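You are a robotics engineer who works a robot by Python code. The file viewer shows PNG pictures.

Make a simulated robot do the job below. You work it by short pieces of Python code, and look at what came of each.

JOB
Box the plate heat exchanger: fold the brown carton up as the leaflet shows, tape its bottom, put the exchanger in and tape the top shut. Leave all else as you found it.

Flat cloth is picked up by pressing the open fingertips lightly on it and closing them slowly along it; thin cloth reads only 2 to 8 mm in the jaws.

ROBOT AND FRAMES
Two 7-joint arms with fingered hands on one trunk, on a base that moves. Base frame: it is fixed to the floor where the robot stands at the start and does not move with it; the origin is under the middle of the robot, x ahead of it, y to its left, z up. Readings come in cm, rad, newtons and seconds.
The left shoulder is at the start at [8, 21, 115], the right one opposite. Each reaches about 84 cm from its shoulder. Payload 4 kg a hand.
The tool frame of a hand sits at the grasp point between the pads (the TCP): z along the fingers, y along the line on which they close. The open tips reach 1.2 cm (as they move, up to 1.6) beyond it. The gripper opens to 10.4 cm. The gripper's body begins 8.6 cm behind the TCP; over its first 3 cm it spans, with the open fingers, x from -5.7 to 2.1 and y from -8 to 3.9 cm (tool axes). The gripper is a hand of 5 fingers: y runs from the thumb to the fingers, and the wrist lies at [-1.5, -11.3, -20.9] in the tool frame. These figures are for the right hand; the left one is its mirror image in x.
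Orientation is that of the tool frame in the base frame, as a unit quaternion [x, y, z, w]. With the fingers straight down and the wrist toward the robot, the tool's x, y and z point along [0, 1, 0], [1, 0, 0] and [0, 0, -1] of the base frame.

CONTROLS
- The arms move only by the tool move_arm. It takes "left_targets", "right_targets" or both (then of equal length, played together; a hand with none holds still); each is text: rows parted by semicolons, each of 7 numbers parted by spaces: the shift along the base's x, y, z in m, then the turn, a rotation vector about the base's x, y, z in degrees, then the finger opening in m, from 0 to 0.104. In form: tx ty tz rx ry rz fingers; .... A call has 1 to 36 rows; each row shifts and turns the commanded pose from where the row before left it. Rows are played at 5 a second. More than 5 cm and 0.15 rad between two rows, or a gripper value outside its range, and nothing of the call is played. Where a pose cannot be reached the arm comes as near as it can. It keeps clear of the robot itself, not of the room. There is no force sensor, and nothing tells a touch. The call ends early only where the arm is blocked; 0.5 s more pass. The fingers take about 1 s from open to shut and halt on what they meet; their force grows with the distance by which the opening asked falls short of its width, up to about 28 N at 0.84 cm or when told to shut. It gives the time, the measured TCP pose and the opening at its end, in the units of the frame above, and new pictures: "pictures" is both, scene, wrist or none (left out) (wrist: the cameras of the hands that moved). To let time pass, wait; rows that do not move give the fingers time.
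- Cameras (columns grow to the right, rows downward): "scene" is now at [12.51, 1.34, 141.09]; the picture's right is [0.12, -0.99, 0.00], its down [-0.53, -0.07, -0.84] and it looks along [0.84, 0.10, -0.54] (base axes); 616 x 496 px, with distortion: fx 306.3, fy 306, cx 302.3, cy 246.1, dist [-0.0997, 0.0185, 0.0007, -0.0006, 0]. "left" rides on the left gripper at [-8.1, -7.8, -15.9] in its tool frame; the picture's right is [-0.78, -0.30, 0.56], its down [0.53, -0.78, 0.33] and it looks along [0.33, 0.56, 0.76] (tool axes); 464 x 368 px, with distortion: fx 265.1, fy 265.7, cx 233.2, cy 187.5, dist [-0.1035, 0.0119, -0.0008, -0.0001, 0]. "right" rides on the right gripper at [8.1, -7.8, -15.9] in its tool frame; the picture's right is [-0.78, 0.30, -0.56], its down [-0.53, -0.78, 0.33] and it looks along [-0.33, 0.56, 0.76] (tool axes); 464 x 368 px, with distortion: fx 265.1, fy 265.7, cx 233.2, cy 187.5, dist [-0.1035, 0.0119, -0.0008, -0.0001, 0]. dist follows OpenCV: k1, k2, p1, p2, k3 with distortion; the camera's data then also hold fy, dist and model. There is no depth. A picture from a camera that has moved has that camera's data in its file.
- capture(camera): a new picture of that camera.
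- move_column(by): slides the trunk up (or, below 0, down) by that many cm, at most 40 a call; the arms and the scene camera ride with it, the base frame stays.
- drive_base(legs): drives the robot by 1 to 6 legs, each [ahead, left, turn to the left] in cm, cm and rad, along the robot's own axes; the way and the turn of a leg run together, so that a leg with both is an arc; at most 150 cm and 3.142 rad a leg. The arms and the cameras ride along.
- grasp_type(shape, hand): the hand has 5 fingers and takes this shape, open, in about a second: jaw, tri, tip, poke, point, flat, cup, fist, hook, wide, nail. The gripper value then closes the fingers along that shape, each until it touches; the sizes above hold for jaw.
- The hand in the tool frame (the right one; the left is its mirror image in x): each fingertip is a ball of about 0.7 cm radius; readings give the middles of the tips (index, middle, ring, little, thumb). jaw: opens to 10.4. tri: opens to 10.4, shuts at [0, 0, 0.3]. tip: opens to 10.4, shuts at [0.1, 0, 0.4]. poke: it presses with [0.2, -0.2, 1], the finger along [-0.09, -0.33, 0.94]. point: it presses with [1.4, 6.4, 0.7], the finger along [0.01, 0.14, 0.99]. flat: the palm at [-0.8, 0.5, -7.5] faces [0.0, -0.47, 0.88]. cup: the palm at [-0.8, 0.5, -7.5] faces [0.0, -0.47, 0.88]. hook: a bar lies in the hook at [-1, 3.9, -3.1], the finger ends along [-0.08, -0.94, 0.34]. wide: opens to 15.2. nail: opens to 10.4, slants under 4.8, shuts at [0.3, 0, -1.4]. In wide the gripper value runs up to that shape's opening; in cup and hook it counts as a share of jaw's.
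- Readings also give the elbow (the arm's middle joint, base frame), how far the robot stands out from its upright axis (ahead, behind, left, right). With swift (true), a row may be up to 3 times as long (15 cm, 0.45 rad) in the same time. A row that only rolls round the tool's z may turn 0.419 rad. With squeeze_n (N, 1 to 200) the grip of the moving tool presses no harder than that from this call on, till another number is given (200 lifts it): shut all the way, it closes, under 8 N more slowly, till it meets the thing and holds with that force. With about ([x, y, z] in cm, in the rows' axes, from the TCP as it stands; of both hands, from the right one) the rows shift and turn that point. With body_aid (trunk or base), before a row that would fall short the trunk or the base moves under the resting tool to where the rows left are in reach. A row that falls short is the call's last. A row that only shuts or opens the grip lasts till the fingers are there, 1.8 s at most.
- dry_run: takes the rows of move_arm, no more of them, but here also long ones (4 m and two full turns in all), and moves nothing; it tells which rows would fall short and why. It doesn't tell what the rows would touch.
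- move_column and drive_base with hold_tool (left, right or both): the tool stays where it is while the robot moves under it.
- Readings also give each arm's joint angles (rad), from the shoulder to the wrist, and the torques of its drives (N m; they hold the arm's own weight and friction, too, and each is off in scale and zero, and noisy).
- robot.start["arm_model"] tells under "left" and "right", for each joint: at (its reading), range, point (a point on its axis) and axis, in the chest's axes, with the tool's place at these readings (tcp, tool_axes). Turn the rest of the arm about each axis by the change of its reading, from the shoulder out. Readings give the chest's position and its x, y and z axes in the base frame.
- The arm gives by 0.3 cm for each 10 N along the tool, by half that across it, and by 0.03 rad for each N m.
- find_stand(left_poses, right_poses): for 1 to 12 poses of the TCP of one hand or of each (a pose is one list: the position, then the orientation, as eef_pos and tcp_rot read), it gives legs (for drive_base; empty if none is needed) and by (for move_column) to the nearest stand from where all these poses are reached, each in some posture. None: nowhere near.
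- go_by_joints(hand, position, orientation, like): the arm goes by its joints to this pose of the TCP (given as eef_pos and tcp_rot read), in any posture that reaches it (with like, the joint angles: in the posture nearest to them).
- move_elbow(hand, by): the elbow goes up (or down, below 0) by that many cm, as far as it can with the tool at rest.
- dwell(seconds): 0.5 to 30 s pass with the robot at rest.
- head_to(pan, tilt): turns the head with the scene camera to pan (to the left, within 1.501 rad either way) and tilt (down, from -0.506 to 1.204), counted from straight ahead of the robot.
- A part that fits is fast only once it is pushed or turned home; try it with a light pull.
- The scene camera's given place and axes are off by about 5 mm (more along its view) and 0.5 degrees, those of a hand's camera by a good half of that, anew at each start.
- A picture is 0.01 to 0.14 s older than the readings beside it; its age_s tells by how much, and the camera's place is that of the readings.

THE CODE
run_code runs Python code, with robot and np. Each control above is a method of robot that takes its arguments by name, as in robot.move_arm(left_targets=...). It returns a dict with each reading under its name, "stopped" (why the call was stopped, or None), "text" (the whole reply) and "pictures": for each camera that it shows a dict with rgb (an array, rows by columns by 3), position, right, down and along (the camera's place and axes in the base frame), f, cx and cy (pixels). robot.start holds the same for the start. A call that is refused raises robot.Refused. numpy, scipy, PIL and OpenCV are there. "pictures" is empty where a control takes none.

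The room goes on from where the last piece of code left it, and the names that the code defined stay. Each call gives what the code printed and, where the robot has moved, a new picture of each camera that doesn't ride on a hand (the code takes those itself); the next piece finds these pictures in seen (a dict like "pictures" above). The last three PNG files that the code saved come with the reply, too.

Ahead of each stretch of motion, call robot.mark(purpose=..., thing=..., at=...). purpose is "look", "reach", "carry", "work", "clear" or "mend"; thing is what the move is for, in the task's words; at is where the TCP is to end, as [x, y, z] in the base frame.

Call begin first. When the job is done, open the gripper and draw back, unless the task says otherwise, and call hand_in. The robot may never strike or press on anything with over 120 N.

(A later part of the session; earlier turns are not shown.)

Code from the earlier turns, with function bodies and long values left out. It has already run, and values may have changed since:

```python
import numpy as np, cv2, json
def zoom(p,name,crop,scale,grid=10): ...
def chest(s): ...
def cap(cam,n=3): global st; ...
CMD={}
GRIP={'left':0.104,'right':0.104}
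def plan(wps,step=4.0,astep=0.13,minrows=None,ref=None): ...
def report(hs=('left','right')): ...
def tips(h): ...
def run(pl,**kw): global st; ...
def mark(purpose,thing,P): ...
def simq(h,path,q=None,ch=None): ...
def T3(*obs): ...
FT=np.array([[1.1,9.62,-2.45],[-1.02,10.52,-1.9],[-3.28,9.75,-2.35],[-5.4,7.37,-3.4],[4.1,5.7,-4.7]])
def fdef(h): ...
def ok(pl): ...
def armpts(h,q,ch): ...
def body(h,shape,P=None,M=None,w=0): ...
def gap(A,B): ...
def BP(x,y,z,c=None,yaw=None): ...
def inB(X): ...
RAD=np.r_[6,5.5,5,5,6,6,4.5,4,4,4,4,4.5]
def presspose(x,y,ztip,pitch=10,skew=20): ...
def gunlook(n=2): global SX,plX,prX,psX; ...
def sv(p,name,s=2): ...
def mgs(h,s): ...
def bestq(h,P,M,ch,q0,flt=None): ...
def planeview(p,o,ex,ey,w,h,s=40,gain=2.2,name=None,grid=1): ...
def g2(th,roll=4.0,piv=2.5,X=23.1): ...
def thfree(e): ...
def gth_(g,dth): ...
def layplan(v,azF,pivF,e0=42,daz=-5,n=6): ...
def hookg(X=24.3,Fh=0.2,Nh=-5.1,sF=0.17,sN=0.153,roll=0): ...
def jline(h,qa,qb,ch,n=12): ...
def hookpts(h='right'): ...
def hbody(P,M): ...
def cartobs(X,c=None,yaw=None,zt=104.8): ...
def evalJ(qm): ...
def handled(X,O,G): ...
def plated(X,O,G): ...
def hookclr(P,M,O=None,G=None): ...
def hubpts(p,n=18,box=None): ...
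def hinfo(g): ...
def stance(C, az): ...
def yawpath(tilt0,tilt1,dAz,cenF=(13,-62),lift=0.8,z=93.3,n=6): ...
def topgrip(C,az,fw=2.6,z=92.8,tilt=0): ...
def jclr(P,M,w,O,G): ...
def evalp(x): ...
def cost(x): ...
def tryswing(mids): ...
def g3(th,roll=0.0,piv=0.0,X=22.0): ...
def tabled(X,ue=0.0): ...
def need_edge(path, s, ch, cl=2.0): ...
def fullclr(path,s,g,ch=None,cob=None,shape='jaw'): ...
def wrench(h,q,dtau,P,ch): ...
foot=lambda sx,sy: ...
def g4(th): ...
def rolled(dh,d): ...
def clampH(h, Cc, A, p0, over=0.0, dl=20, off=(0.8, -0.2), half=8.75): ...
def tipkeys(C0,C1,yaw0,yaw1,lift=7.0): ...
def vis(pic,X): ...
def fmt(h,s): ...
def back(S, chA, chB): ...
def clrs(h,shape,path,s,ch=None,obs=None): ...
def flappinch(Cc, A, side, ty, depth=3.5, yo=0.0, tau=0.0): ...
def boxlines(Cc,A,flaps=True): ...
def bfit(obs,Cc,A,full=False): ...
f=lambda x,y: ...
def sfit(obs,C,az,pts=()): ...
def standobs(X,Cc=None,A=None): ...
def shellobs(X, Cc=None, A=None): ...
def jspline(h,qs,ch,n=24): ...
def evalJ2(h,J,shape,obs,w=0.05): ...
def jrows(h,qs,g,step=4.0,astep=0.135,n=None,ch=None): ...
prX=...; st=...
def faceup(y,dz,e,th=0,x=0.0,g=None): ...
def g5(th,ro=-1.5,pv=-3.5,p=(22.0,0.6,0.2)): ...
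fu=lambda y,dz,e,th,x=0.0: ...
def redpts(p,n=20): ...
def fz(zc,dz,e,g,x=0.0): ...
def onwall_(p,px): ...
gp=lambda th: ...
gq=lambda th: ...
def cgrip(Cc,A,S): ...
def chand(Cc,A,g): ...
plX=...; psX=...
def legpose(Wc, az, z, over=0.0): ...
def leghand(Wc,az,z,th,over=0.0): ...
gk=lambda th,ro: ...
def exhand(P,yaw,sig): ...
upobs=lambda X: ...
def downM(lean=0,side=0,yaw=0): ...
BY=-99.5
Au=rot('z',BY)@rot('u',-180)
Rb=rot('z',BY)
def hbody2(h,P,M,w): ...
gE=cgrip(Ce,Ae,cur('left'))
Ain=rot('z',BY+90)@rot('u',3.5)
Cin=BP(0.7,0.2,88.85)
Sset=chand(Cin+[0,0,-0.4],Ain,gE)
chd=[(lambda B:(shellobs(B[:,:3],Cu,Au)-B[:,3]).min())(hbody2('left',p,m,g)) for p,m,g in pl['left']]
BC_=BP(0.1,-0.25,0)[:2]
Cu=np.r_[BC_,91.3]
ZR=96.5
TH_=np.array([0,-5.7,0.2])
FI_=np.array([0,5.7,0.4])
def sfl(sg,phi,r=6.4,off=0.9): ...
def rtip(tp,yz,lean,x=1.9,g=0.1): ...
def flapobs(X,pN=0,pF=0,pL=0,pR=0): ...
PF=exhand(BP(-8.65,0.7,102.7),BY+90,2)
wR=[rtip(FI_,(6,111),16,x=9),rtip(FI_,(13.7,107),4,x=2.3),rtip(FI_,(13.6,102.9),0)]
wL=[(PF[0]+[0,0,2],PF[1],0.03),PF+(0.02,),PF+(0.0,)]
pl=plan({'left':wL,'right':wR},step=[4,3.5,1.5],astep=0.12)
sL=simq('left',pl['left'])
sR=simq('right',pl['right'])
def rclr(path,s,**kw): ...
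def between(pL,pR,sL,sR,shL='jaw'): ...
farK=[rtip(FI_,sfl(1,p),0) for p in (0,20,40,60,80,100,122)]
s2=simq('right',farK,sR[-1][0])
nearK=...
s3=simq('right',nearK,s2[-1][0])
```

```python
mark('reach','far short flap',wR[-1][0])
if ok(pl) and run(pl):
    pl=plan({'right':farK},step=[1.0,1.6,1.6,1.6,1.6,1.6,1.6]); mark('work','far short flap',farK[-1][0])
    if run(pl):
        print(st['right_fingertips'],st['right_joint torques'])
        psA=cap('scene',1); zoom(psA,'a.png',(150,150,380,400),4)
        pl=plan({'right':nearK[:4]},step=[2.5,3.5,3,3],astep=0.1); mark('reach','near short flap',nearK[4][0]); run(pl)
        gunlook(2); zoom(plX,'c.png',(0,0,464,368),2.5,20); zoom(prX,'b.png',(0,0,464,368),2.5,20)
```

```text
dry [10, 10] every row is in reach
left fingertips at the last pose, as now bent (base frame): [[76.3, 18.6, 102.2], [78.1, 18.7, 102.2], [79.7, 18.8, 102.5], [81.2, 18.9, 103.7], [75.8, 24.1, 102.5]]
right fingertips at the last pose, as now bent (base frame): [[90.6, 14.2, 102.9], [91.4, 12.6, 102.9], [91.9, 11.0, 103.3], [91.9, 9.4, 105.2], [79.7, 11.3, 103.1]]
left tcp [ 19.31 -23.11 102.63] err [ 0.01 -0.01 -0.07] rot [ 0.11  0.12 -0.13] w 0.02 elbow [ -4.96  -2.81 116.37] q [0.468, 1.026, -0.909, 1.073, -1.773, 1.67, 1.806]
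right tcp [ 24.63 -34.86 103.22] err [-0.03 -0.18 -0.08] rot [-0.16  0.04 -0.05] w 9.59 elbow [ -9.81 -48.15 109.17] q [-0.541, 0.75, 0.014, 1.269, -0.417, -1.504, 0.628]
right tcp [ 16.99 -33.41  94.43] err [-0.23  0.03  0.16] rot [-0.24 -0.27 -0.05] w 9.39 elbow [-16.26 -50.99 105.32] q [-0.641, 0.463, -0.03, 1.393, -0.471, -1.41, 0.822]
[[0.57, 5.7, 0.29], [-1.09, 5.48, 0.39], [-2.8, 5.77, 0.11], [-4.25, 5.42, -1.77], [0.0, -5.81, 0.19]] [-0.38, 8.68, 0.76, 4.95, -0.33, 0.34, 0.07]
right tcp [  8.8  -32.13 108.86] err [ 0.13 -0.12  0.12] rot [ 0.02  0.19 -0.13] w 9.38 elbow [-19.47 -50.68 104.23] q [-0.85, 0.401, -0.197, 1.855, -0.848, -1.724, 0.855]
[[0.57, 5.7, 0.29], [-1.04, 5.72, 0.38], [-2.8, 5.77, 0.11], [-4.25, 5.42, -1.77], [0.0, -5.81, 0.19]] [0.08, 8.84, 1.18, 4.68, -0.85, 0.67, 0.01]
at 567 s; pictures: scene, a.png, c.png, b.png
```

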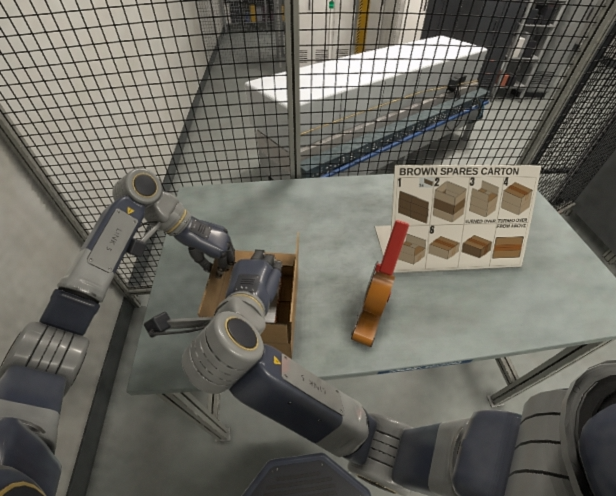

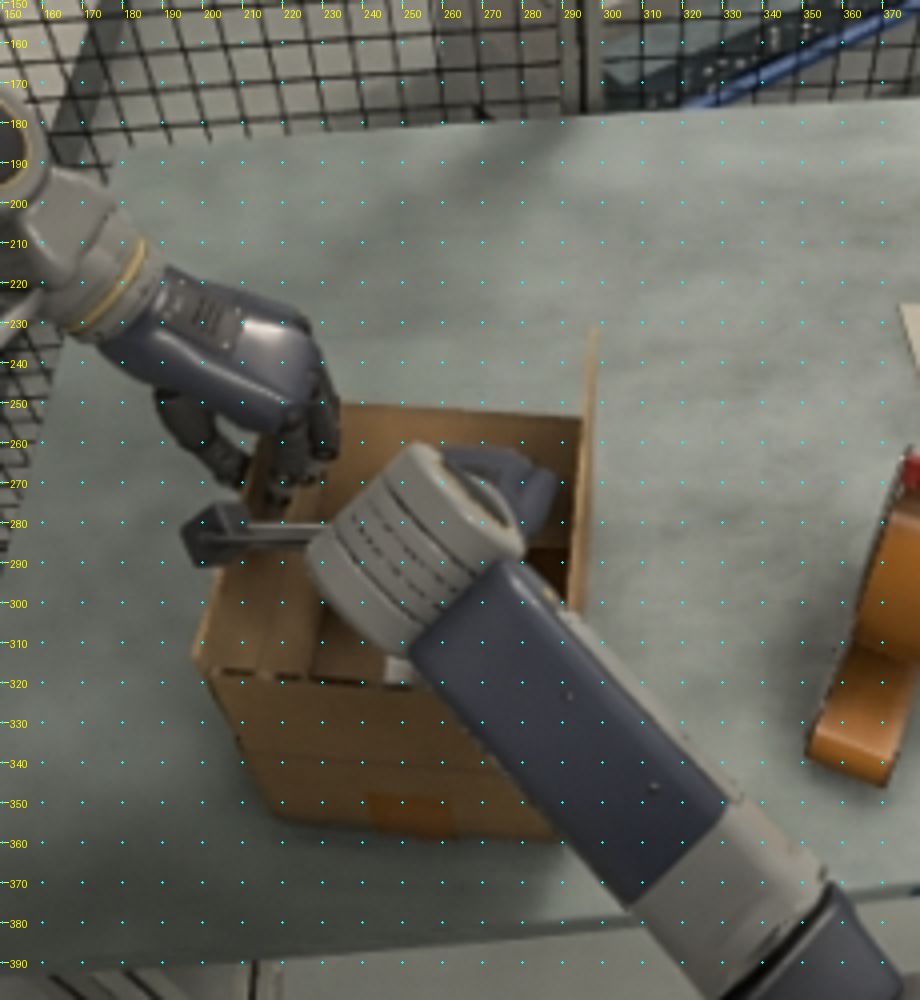

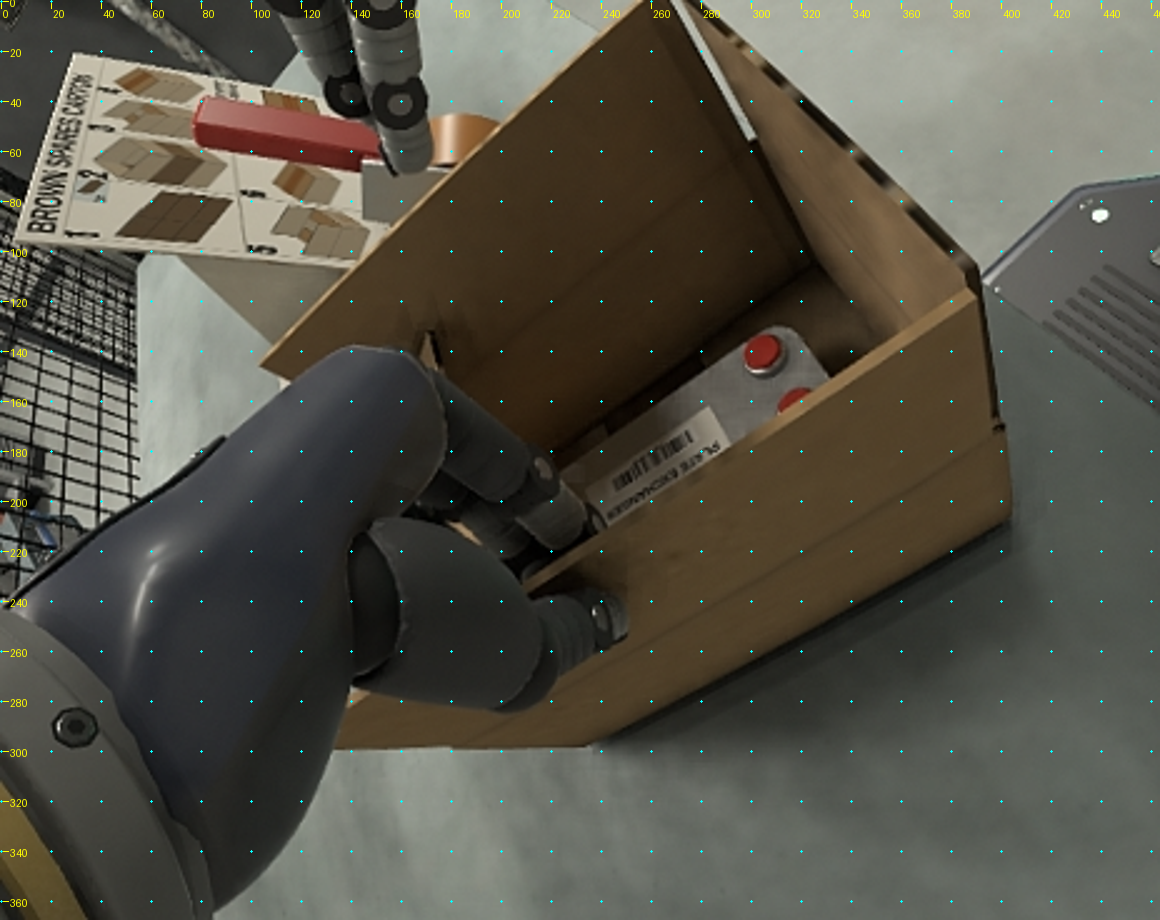

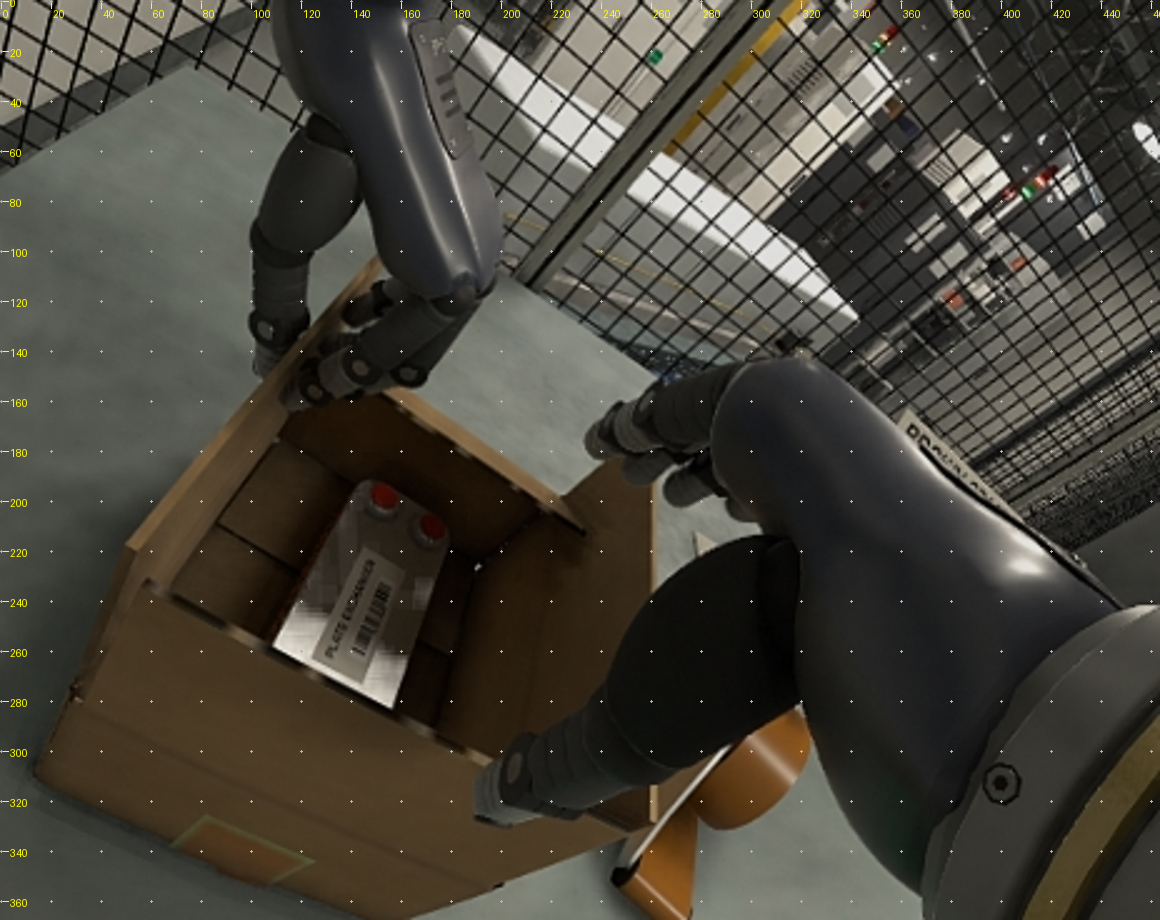

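```python
import inspect, linecache
ps=cap('scene'); pr=cap('right'); pl_=cap('left')
sv(ps,'s.png'); sv(pr,'r.png'); sv(pl_,'l.png')
report()
for k in nearK: print(np.round(k[0],1), np.round(inB(k[0]),1) , np.round(k[1],2).tolist(), k[2:] )
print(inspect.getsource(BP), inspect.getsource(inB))
ks=sorted([k for k in linecache.cache if k.startswith('code')],key=lambda s:int(s[4:]))
print(ks[-8:])
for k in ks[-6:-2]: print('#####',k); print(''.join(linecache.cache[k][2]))
```

```text
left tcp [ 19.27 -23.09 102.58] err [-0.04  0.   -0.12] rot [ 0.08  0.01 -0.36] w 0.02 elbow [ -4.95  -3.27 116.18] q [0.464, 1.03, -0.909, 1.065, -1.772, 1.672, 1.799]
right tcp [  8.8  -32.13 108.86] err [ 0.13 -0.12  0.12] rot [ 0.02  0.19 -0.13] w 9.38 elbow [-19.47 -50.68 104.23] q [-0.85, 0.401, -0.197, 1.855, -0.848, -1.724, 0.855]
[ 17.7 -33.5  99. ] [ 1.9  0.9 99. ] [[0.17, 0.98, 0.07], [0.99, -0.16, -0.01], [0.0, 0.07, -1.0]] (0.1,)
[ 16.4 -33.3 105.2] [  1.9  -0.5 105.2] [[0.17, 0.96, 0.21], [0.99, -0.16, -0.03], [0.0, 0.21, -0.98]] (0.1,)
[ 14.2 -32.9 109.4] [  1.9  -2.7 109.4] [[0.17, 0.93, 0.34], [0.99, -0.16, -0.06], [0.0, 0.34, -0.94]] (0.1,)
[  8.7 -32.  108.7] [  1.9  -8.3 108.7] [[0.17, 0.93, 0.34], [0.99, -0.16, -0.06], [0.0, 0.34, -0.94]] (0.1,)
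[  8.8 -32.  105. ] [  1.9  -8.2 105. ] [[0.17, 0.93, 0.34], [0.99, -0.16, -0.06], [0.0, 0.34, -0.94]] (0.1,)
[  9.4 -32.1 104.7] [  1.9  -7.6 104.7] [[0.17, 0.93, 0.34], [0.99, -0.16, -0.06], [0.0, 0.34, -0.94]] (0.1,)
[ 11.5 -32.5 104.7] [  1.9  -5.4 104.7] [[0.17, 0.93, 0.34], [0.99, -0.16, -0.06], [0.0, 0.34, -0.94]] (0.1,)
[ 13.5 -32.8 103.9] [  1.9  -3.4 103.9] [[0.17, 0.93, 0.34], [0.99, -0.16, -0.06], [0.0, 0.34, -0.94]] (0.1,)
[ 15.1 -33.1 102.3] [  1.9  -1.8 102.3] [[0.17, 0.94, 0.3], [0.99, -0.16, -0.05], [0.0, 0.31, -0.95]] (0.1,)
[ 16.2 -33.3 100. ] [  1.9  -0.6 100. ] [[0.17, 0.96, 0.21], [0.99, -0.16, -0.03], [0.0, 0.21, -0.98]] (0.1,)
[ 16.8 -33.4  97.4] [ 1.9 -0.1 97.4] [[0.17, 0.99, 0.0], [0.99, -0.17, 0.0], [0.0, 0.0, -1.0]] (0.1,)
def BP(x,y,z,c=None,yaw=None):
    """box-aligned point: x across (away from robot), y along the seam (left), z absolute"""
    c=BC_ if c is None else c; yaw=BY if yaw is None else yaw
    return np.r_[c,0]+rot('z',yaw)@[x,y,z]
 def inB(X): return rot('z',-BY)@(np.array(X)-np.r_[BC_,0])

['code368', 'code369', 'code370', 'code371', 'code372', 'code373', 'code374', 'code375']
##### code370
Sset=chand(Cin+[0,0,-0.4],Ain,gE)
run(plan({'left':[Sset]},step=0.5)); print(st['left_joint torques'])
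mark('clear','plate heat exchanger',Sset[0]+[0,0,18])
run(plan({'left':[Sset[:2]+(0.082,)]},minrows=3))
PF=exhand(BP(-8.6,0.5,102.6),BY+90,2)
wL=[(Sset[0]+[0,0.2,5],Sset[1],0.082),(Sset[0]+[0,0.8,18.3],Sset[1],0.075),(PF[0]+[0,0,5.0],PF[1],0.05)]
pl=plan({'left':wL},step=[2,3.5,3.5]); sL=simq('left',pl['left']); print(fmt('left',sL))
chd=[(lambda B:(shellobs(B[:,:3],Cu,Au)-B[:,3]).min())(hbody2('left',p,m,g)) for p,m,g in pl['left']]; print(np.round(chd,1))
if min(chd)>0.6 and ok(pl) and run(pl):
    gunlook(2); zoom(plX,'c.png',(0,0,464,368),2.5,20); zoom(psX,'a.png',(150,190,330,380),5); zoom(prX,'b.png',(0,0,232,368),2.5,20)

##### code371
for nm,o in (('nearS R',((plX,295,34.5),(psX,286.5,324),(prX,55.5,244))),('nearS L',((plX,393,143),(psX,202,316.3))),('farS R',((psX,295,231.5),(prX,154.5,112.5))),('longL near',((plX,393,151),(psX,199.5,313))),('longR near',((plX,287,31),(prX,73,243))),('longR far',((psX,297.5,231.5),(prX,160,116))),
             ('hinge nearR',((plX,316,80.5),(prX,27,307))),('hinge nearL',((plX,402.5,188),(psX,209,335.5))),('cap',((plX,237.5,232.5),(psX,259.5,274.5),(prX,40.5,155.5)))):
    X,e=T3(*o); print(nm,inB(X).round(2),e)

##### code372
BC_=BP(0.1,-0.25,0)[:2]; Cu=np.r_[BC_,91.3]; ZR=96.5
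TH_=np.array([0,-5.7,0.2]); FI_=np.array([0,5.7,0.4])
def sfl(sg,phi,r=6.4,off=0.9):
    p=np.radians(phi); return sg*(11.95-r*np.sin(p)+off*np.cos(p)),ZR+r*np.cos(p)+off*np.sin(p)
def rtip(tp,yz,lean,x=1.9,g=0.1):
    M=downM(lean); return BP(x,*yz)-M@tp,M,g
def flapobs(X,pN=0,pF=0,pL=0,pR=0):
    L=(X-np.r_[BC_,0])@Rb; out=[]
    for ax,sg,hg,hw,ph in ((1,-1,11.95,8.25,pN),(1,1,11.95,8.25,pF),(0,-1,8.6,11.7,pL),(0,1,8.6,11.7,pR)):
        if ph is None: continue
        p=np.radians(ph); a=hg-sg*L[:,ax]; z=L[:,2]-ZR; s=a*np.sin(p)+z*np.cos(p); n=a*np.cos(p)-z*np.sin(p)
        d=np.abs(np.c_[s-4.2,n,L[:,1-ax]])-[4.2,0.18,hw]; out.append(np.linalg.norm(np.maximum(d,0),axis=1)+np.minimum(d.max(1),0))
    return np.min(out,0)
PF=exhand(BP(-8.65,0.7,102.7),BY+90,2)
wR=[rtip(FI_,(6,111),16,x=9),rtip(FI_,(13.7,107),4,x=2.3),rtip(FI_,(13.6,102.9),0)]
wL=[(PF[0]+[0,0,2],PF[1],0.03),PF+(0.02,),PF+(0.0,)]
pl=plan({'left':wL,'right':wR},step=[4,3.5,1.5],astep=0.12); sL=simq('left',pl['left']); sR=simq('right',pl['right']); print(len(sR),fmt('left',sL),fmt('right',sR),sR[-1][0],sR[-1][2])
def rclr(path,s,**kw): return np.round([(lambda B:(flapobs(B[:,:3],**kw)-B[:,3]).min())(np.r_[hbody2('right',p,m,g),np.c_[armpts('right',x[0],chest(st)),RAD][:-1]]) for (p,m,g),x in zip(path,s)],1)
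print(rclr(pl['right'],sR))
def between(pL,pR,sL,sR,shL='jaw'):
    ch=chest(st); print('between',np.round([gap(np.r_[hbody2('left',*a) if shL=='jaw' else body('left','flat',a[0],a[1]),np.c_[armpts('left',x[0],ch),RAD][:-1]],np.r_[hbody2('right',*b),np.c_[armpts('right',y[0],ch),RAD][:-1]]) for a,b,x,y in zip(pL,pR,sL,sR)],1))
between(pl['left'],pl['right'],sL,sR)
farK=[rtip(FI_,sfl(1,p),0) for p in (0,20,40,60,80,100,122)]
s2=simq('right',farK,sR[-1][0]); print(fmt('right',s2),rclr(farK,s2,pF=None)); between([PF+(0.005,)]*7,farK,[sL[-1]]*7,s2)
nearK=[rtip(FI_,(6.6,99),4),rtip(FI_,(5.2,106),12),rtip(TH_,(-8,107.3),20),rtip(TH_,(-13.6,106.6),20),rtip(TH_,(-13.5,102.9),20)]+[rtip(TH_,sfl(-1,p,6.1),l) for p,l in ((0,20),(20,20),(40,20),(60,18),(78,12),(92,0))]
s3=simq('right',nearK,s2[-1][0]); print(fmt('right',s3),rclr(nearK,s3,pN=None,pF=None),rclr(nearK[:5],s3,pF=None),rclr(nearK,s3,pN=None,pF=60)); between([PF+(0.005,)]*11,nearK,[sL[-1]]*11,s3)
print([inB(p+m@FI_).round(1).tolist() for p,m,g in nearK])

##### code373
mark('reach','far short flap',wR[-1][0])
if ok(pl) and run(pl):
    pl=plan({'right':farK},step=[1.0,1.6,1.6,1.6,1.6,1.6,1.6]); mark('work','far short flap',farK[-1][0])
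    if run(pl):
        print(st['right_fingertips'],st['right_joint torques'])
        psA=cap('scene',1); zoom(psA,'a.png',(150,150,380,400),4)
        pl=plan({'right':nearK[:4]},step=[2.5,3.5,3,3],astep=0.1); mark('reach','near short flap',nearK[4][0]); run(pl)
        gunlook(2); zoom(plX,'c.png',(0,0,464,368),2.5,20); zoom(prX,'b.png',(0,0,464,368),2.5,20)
at 571 s; pictures: s.png, r.png, l.png
```

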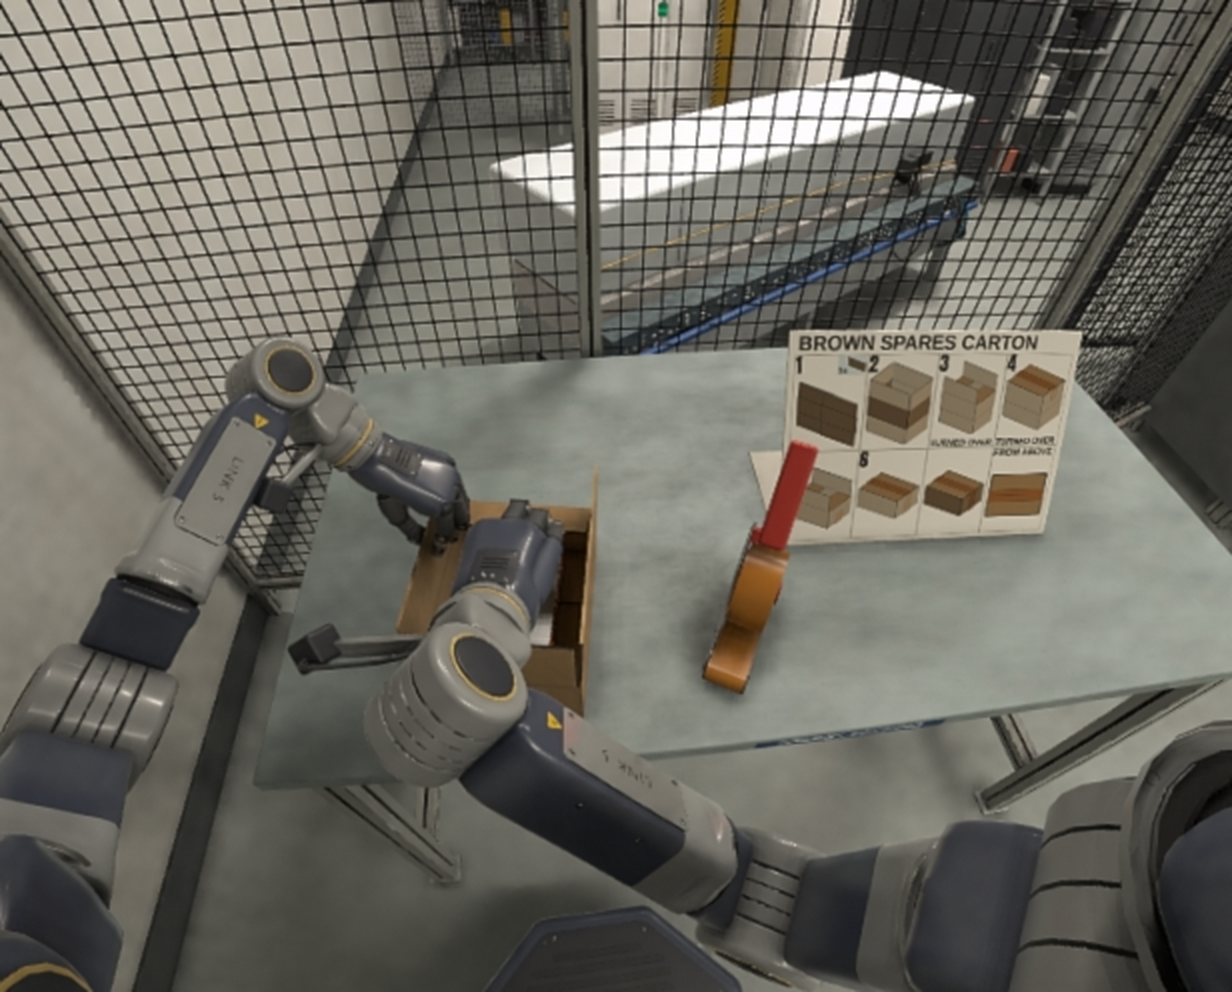

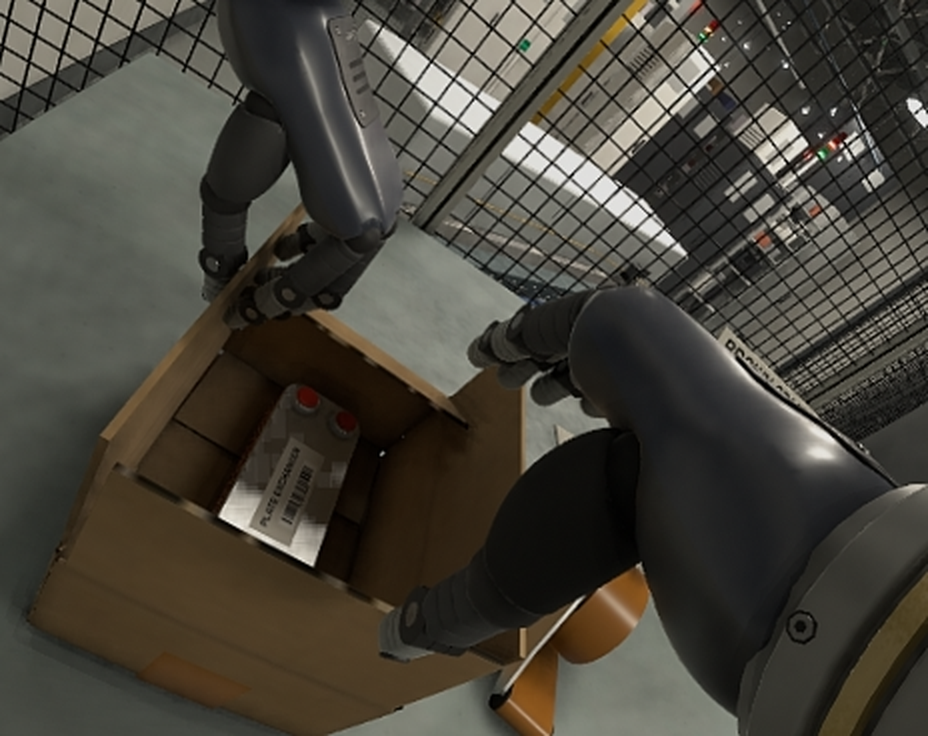

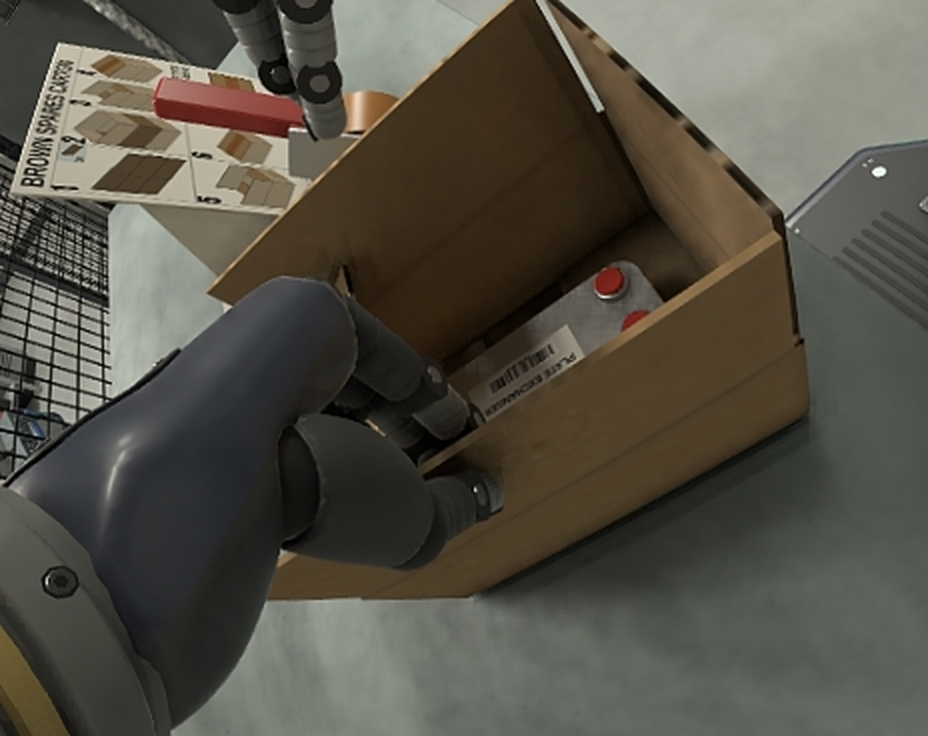

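```python
X,e=T3((pr,233,213),(pl_,172,132)); print(inB(X),e)
print([inB(p+m@FI_).round(1).tolist() for p,m,g in nearK])
print([inB(p+m@TH_).round(1).tolist() for p,m,g in nearK])
print(st['right_fingertips'], st['left_fingertips'])
print(inB(tips('left')[0]),[inB(t).round(1) for t in tips('left')])
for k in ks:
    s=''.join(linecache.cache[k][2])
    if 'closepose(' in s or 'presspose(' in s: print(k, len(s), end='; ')
```

```text
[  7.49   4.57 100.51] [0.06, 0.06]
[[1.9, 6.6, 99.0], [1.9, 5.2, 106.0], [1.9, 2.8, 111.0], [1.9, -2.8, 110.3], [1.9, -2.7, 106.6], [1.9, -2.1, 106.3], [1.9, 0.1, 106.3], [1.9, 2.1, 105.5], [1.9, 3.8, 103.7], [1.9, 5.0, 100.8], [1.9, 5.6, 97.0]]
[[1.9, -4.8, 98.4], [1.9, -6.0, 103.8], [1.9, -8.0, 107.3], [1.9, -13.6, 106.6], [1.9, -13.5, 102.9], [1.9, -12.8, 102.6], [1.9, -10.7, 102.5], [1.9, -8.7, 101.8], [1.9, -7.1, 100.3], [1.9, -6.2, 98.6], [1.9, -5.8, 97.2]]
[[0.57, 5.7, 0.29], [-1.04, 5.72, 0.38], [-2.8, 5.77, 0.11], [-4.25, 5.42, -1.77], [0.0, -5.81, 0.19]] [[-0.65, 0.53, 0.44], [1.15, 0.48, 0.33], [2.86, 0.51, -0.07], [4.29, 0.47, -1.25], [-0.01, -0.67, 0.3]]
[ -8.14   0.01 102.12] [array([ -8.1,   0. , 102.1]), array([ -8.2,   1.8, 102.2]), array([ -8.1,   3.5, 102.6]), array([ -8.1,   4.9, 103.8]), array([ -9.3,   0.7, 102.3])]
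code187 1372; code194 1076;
at 571 s; pictures: none, as the robot has not moved
```

```python
import re
print(FT)
nk=[nearK[4]]+[rtip(TH_,sfl(-1,p,r),l,g=0.104) for p,r,l in ((0,6.1,20),(20,6.2,20),(40,6.4,20),(60,6.6,18),(78,6.7,12),(92,6.6,0))]
FI2=np.array([0,5.9,0.4]); print([inB(p+m@FI2).round(1).tolist() for p,m,g in nk]); print([inB(p+m@TH_).round(1).tolist() for p,m,g in nk])
plA=plan({'right':nk},step=[1.9,1.0,1.5,1.5,1.5,1.4,1.2],astep=0.08)
sA=simq('right',plA['right']); print(len(sA),fmt('right',sA),rclr(plA['right'],sA,pN=None,pF=None))
qL=np.array(st['left_joint angles']); between([PF+(0.005,)]*len(sA),plA['right'],[(qL,)]*len(sA),sA)
print(ok(plA))
```

```text
[[ 1.1   9.62 -2.45]
 [-1.02 10.52 -1.9 ]
 [-3.28  9.75 -2.35]
 [-5.4   7.37 -3.4 ]
 [ 4.1   5.7  -4.7 ]]
[[1.9, -2.5, 106.7], [1.9, -1.9, 106.4], [1.9, 0.3, 106.4], [1.9, 2.4, 105.8], [1.9, 4.4, 104.0], [1.9, 5.8, 101.0], [1.9, 6.3, 97.0]]
[[1.9, -13.5, 102.9], [1.9, -12.8, 102.6], [1.9, -10.7, 102.6], [1.9, -8.5, 102.0], [1.9, -6.7, 100.6], [1.9, -5.6, 98.8], [1.9, -5.3, 97.2]]
14 e0.0 m[1.0, 1.5, 2.4, 0.8, 2.0, 0.3, 2.0] [4.2 3.5 3.3 3.3 3.3 3.1 2.8 2.2 1.7 1.5 1.3 1.3 1.3 0.8]
between [5.3 5.  4.7 4.5 4.4 4.4 4.4 4.4 4.3 4.  3.7 3.6 3.3 3.4]
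dry [14] every row is in reach
right fingertips at the last pose, as now bent (base frame): [[83.5, 12.7, 97.1], [83.9, 11.1, 97.0], [84.3, 9.4, 97.4], [84.2, 8.0, 99.2], [72.4, 9.8, 97.2]]
True
at 573 s; pictures: scene
```

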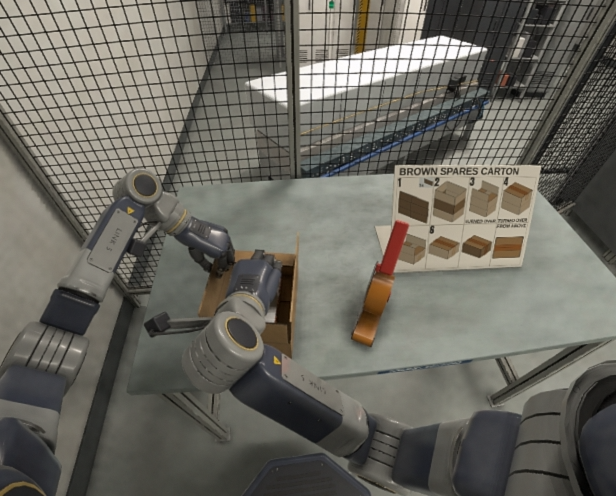

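```python
mark('work','near short flap',nk[-1][0]); run(plA)
print([inB(t).round(2).tolist() for t in tips('right')], st['right_joint torques'])
gunlook(2); zoom(plX,'c.png',(0,0,464,368),2.5,20); zoom(prX,'b.png',(0,0,464,368),2.5,20); zoom(psX,'a.png',(150,190,330,380),5)
```

```text
right tcp [ 17.27 -33.37  97.73] err [0.02 0.08 0.36] rot [ 0.31 -0.09  0.27] w 9.9 elbow [-15.19 -50.09 105.48] q [-0.642, 0.51, -0.012, 1.447, -0.456, -1.492, 0.763]
[[1.17, 6.18, 97.47], [2.88, 6.33, 97.31], [4.62, 6.47, 97.74], [6.15, 6.06, 99.56], [1.75, -5.36, 97.5]] [-0.49, 8.45, 0.84, 4.43, -0.57, 0.32, 0.03]
[[0.62, 5.79, 0.27], [-1.09, 5.94, 0.42], [-2.83, 6.07, -0.02], [-4.35, 5.65, -1.85], [0.09, -5.75, 0.23]] [-0.49, 8.45, 0.84, 4.43, -0.57, 0.32, 0.03]
at 577 s; pictures: scene, c.png, b.png, a.png
```

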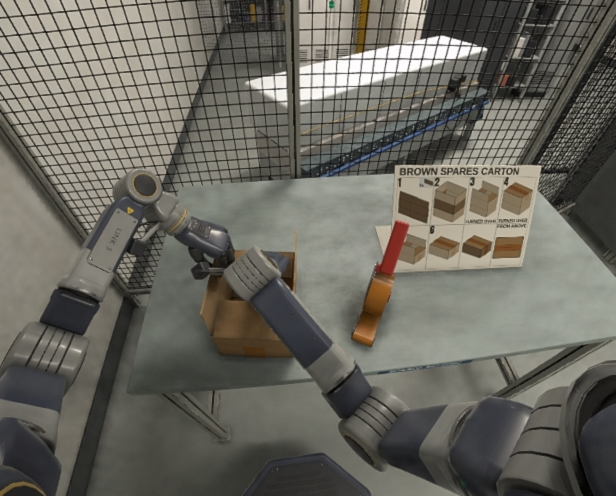

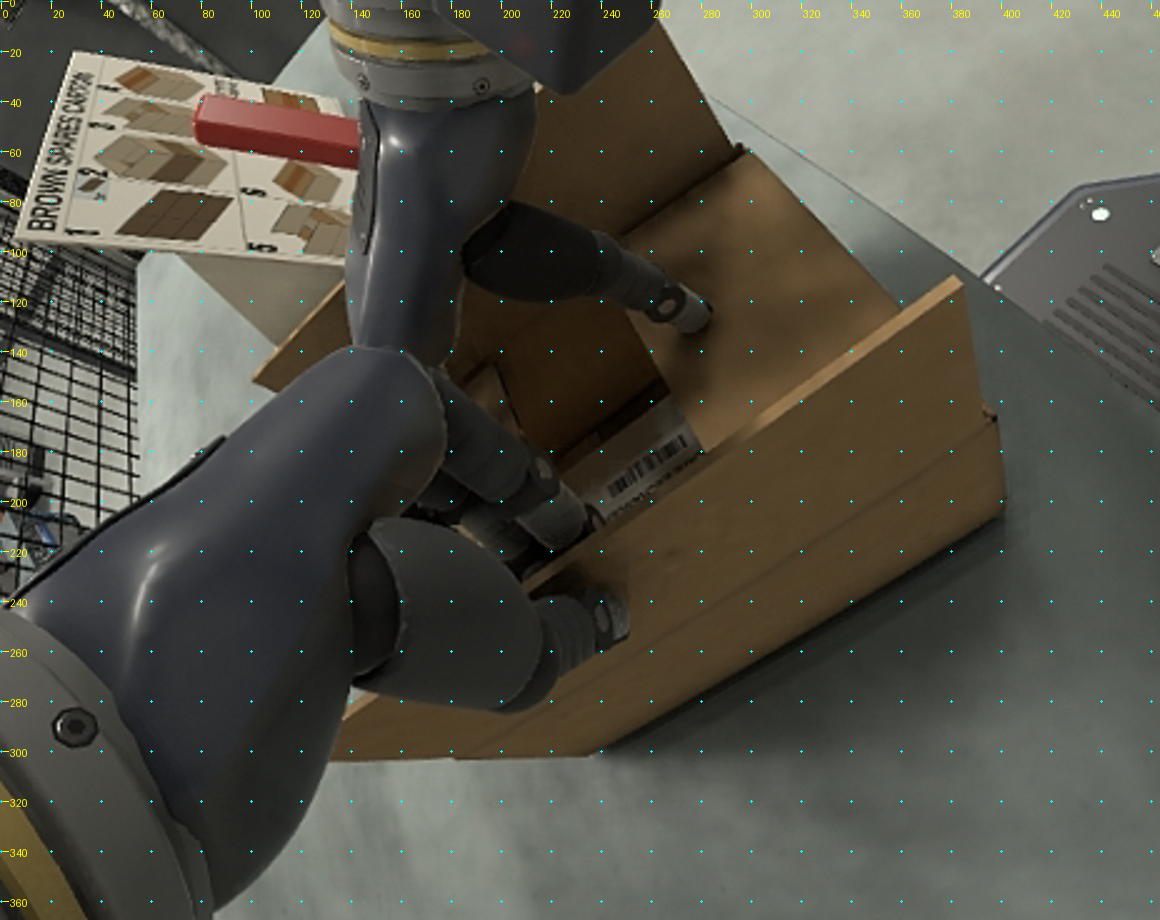

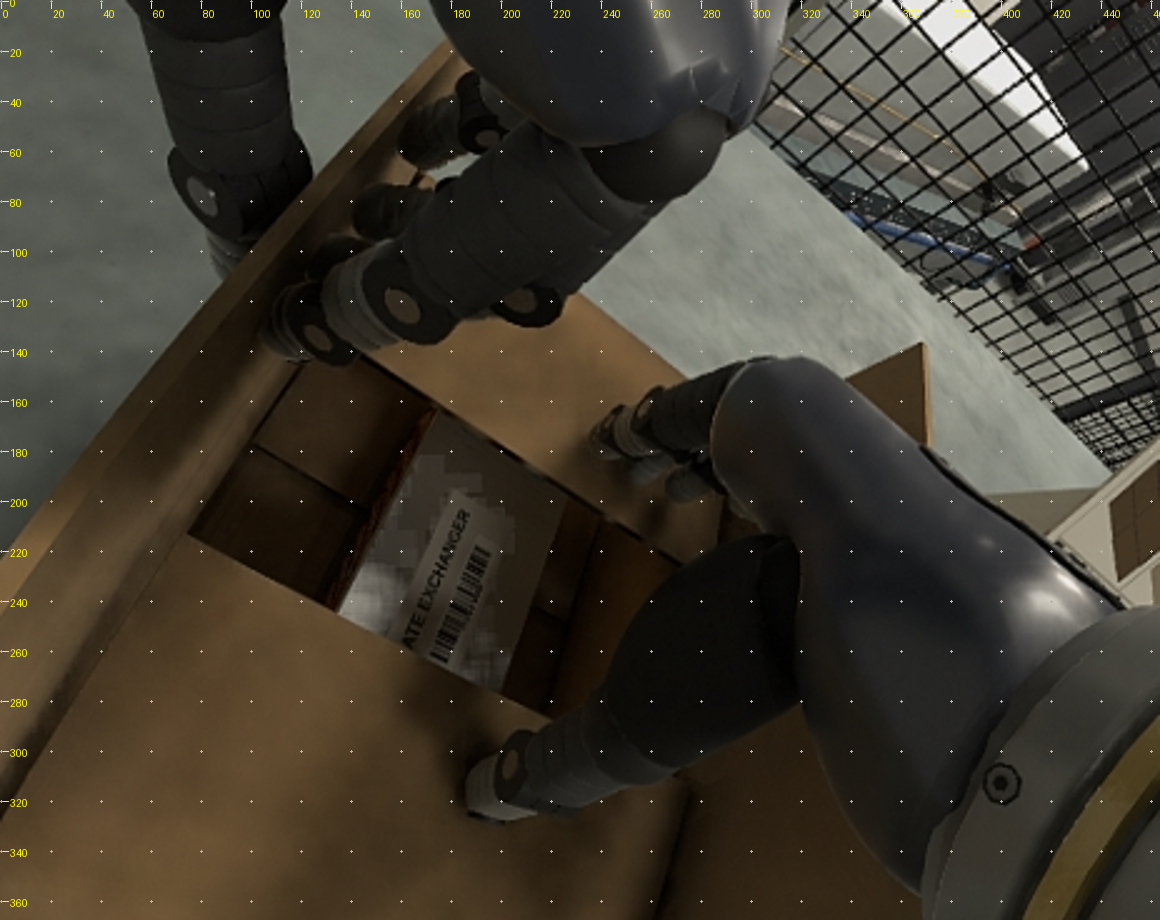

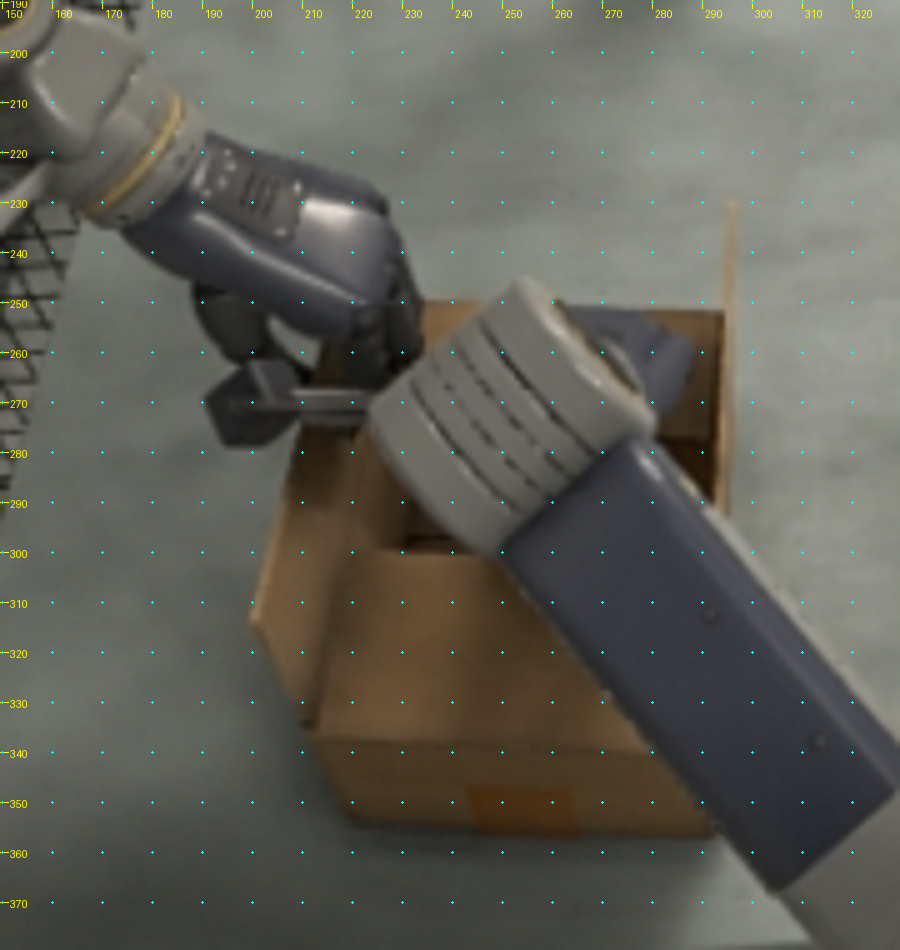

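```python
def lfl(sg,phi,r=6.2,off=0.92):
    p=np.radians(phi); return sg*(8.6-r*np.sin(p)+off*np.cos(p)),ZR+0.25*np.sin(p)+r*np.cos(p)+off*np.sin(p)
def lpush(phi,pitch,y=-2.5,skew=20,r=6.2):
    x,z=lfl(-1,phi,r); return presspose(x,y,z,pitch,skew)
RH=CMD['right']; qR=np.array(st['right_joint angles'])
F0=presspose(-11.0,-2.3,103.3,30,14)
wL=[(PF[0],PF[1],0.028),(PF[0]+[0,0.3,3.9],PF[1],0.03),(PF[0]+Rb@[-5.5,-1.5,4.0],PF[1],0.03),F0+(0.05,)]
plB=plan({'left':wL},step=[1,2,3,3.5],minrows=[2,2,2,2]); sB=simq('left',plB['left']); print(fmt('left',sB),inB(F0[0]))
print([ (lambda B:round(float((flapobs(B[:,:3],None,None,0,0)-B[:,3]).min()),1))(hbody2('left',*p)) for p in plB['left']])
between(plB['left'],[RH+(0.104,)]*len(sB),sB,[(qR,)]*len(sB))
kC=[lpush(0,28,skew=15),lpush(20,26,skew=16),lpush(40,23,skew=18),lpush(60,20),lpush(78,17),lpush(90,14),presspose(-2.4,-2.5,97.1,13)]
sC=simq('left',kC,sB[-1][0]); print(fmt('left',sC),[x[0].round(2) for x in sC[-1:]],sC[-1][2])
between(kC,[RH+(0.104,)]*len(sC),sC,[(qR,)]*len(sC),'flat')
for k,ph in zip(kC,(0,20,40,60,78,90,90)):
    B=body('left','flat',*k[:2]); d=flapobs(B[:,:3],None,None,ph,None)-B[:,3]; print(ph,np.round([d[0],d[5],d[10],d[15],d[20],np.delete(d,[0,5,10,15,20]).min()],1),'table',round((B[:,2]-B[:,3]).min()-86,1))
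print(ok(plB))
```

```text
e0.0 m[1.0, 1.1, 1.7, 1.0, 1.0, 0.2, 1.1] [-21.15  -5.32 101.5 ]
[0.4, 1.1, 1.1, 1.3, 0.5, 2.7, 4.4, 5.8, 7.5]
between [3.4 3.4 3.4 3.5 3.5 4.3 5.3 6.7 9. ]
e0.0 m[0.9, 1.4, 1.6, 1.1, 1.0, 0.3, 1.2] [array([ 0.93,  0.5 , -0.92,  1.31, -1.83,  1.47,  1.62])] [-19.77  -4.25 105.9 ]
between [7.6 6.2 5.3 3.8 3.  3.  3. ]
0 [ 0.4 -0.   1.3  4.   3.4  1.8] table 16.0
20 [0.4 0.  1.5 4.6 3.9 2.1] table 16.0
40 [0.4 0.1 1.6 4.5 3.7 2.2] table 15.3
60 [0.4 0.2 1.4 3.7 2.9 1.9] table 13.9
78 [0.4 0.2 1.  2.4 2.  1.4] table 12.2
90 [0.4 0.2 0.7 1.2 1.2 0.9] table 10.9
90 [-0.2 -0.3  0.1  0.6  0.6  0.3] table 10.3
dry [9] every row is in reach
left fingertips at the last pose, as now bent (base frame): [[67.7, 31.9, 101.0], [69.3, 32.6, 101.2], [70.7, 33.2, 101.9], [71.9, 34.0, 103.2], [67.7, 33.3, 101.2]]
True
at 577 s; pictures: scene
```

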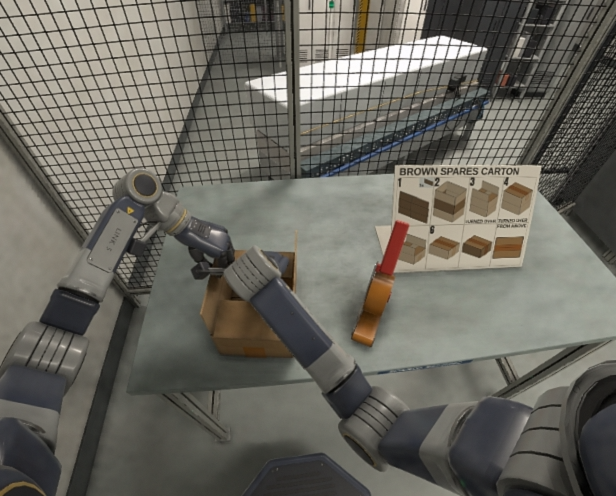

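```python
wL=[(PF[0],PF[1],0.028),(PF[0]+[0,0.3,4.4],PF[1],0.03),(PF[0]+Rb@[-5.5,-1.5,4.8],PF[1],0.03),F0+(0.05,)]
RH2=(RH[0]+[0,0,-0.3],RH[1])
plB=plan({'left':wL,'right':[RH2]*4},step=[1,2.3,3,3.5],minrows=[2,2,2,2])
mark('reach','left long flap',F0[0])
if run(plB):
    st=robot.grasp_type(shape='flat',hand='left'); GRIP['left']=0.104
    print(fdef('left'),[inB(t).round(2).tolist() for t in tips('left')]); print([inB(t).round(2).tolist() for t in tips('right')])
    gunlook(2); zoom(plX,'c.png',(0,0,464,368),2.5,20); zoom(prX,'b.png',(0,0,464,368),2.5,20)
```

```text
left tcp [ 15.42  -9.65 101.44] err [-0.01  0.13 -0.06] rot [-0.1   0.28 -0.06] w 4.69 elbow [-14.51   2.24 112.17] q [0.897, 0.857, -0.89, 1.33, -1.852, 1.7, 1.719]
right tcp [ 17.23 -33.37  97.46] err [-0.01  0.07  0.39] rot [ 0.   -0.    0.11] w 9.26 elbow [-15.54 -50.13 105.31] q [-0.642, 0.506, -0.012, 1.438, -0.459, -1.485, 0.768]
[[0.04, -0.02, 0.59], [0.06, -0.11, 0.26], [-0.11, -0.25, 0.68], [-0.06, -0.13, 0.34], [-0.38, -0.15, 0.04]] [[-11.84, -4.63, 103.08], [-11.35, -2.32, 103.09], [-12.85, -0.54, 103.5], [-15.31, 0.98, 105.08], [-14.7, -9.06, 105.53]]
[[1.2, 6.13, 97.19], [2.91, 6.29, 97.04], [4.65, 6.42, 97.48], [6.17, 6.0, 99.31], [1.78, -5.2, 97.41]]
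[[0.62, 5.79, 0.27], [-1.09, 5.94, 0.42], [-2.83, 6.07, -0.02], [-4.35, 5.65, -1.85], [0.06, -5.55, 0.05]] [-0.28, 8.94, 0.93, 4.45, -0.57, 0.35, 0.05]
at 583 s; pictures: scene, c.png, b.png
```

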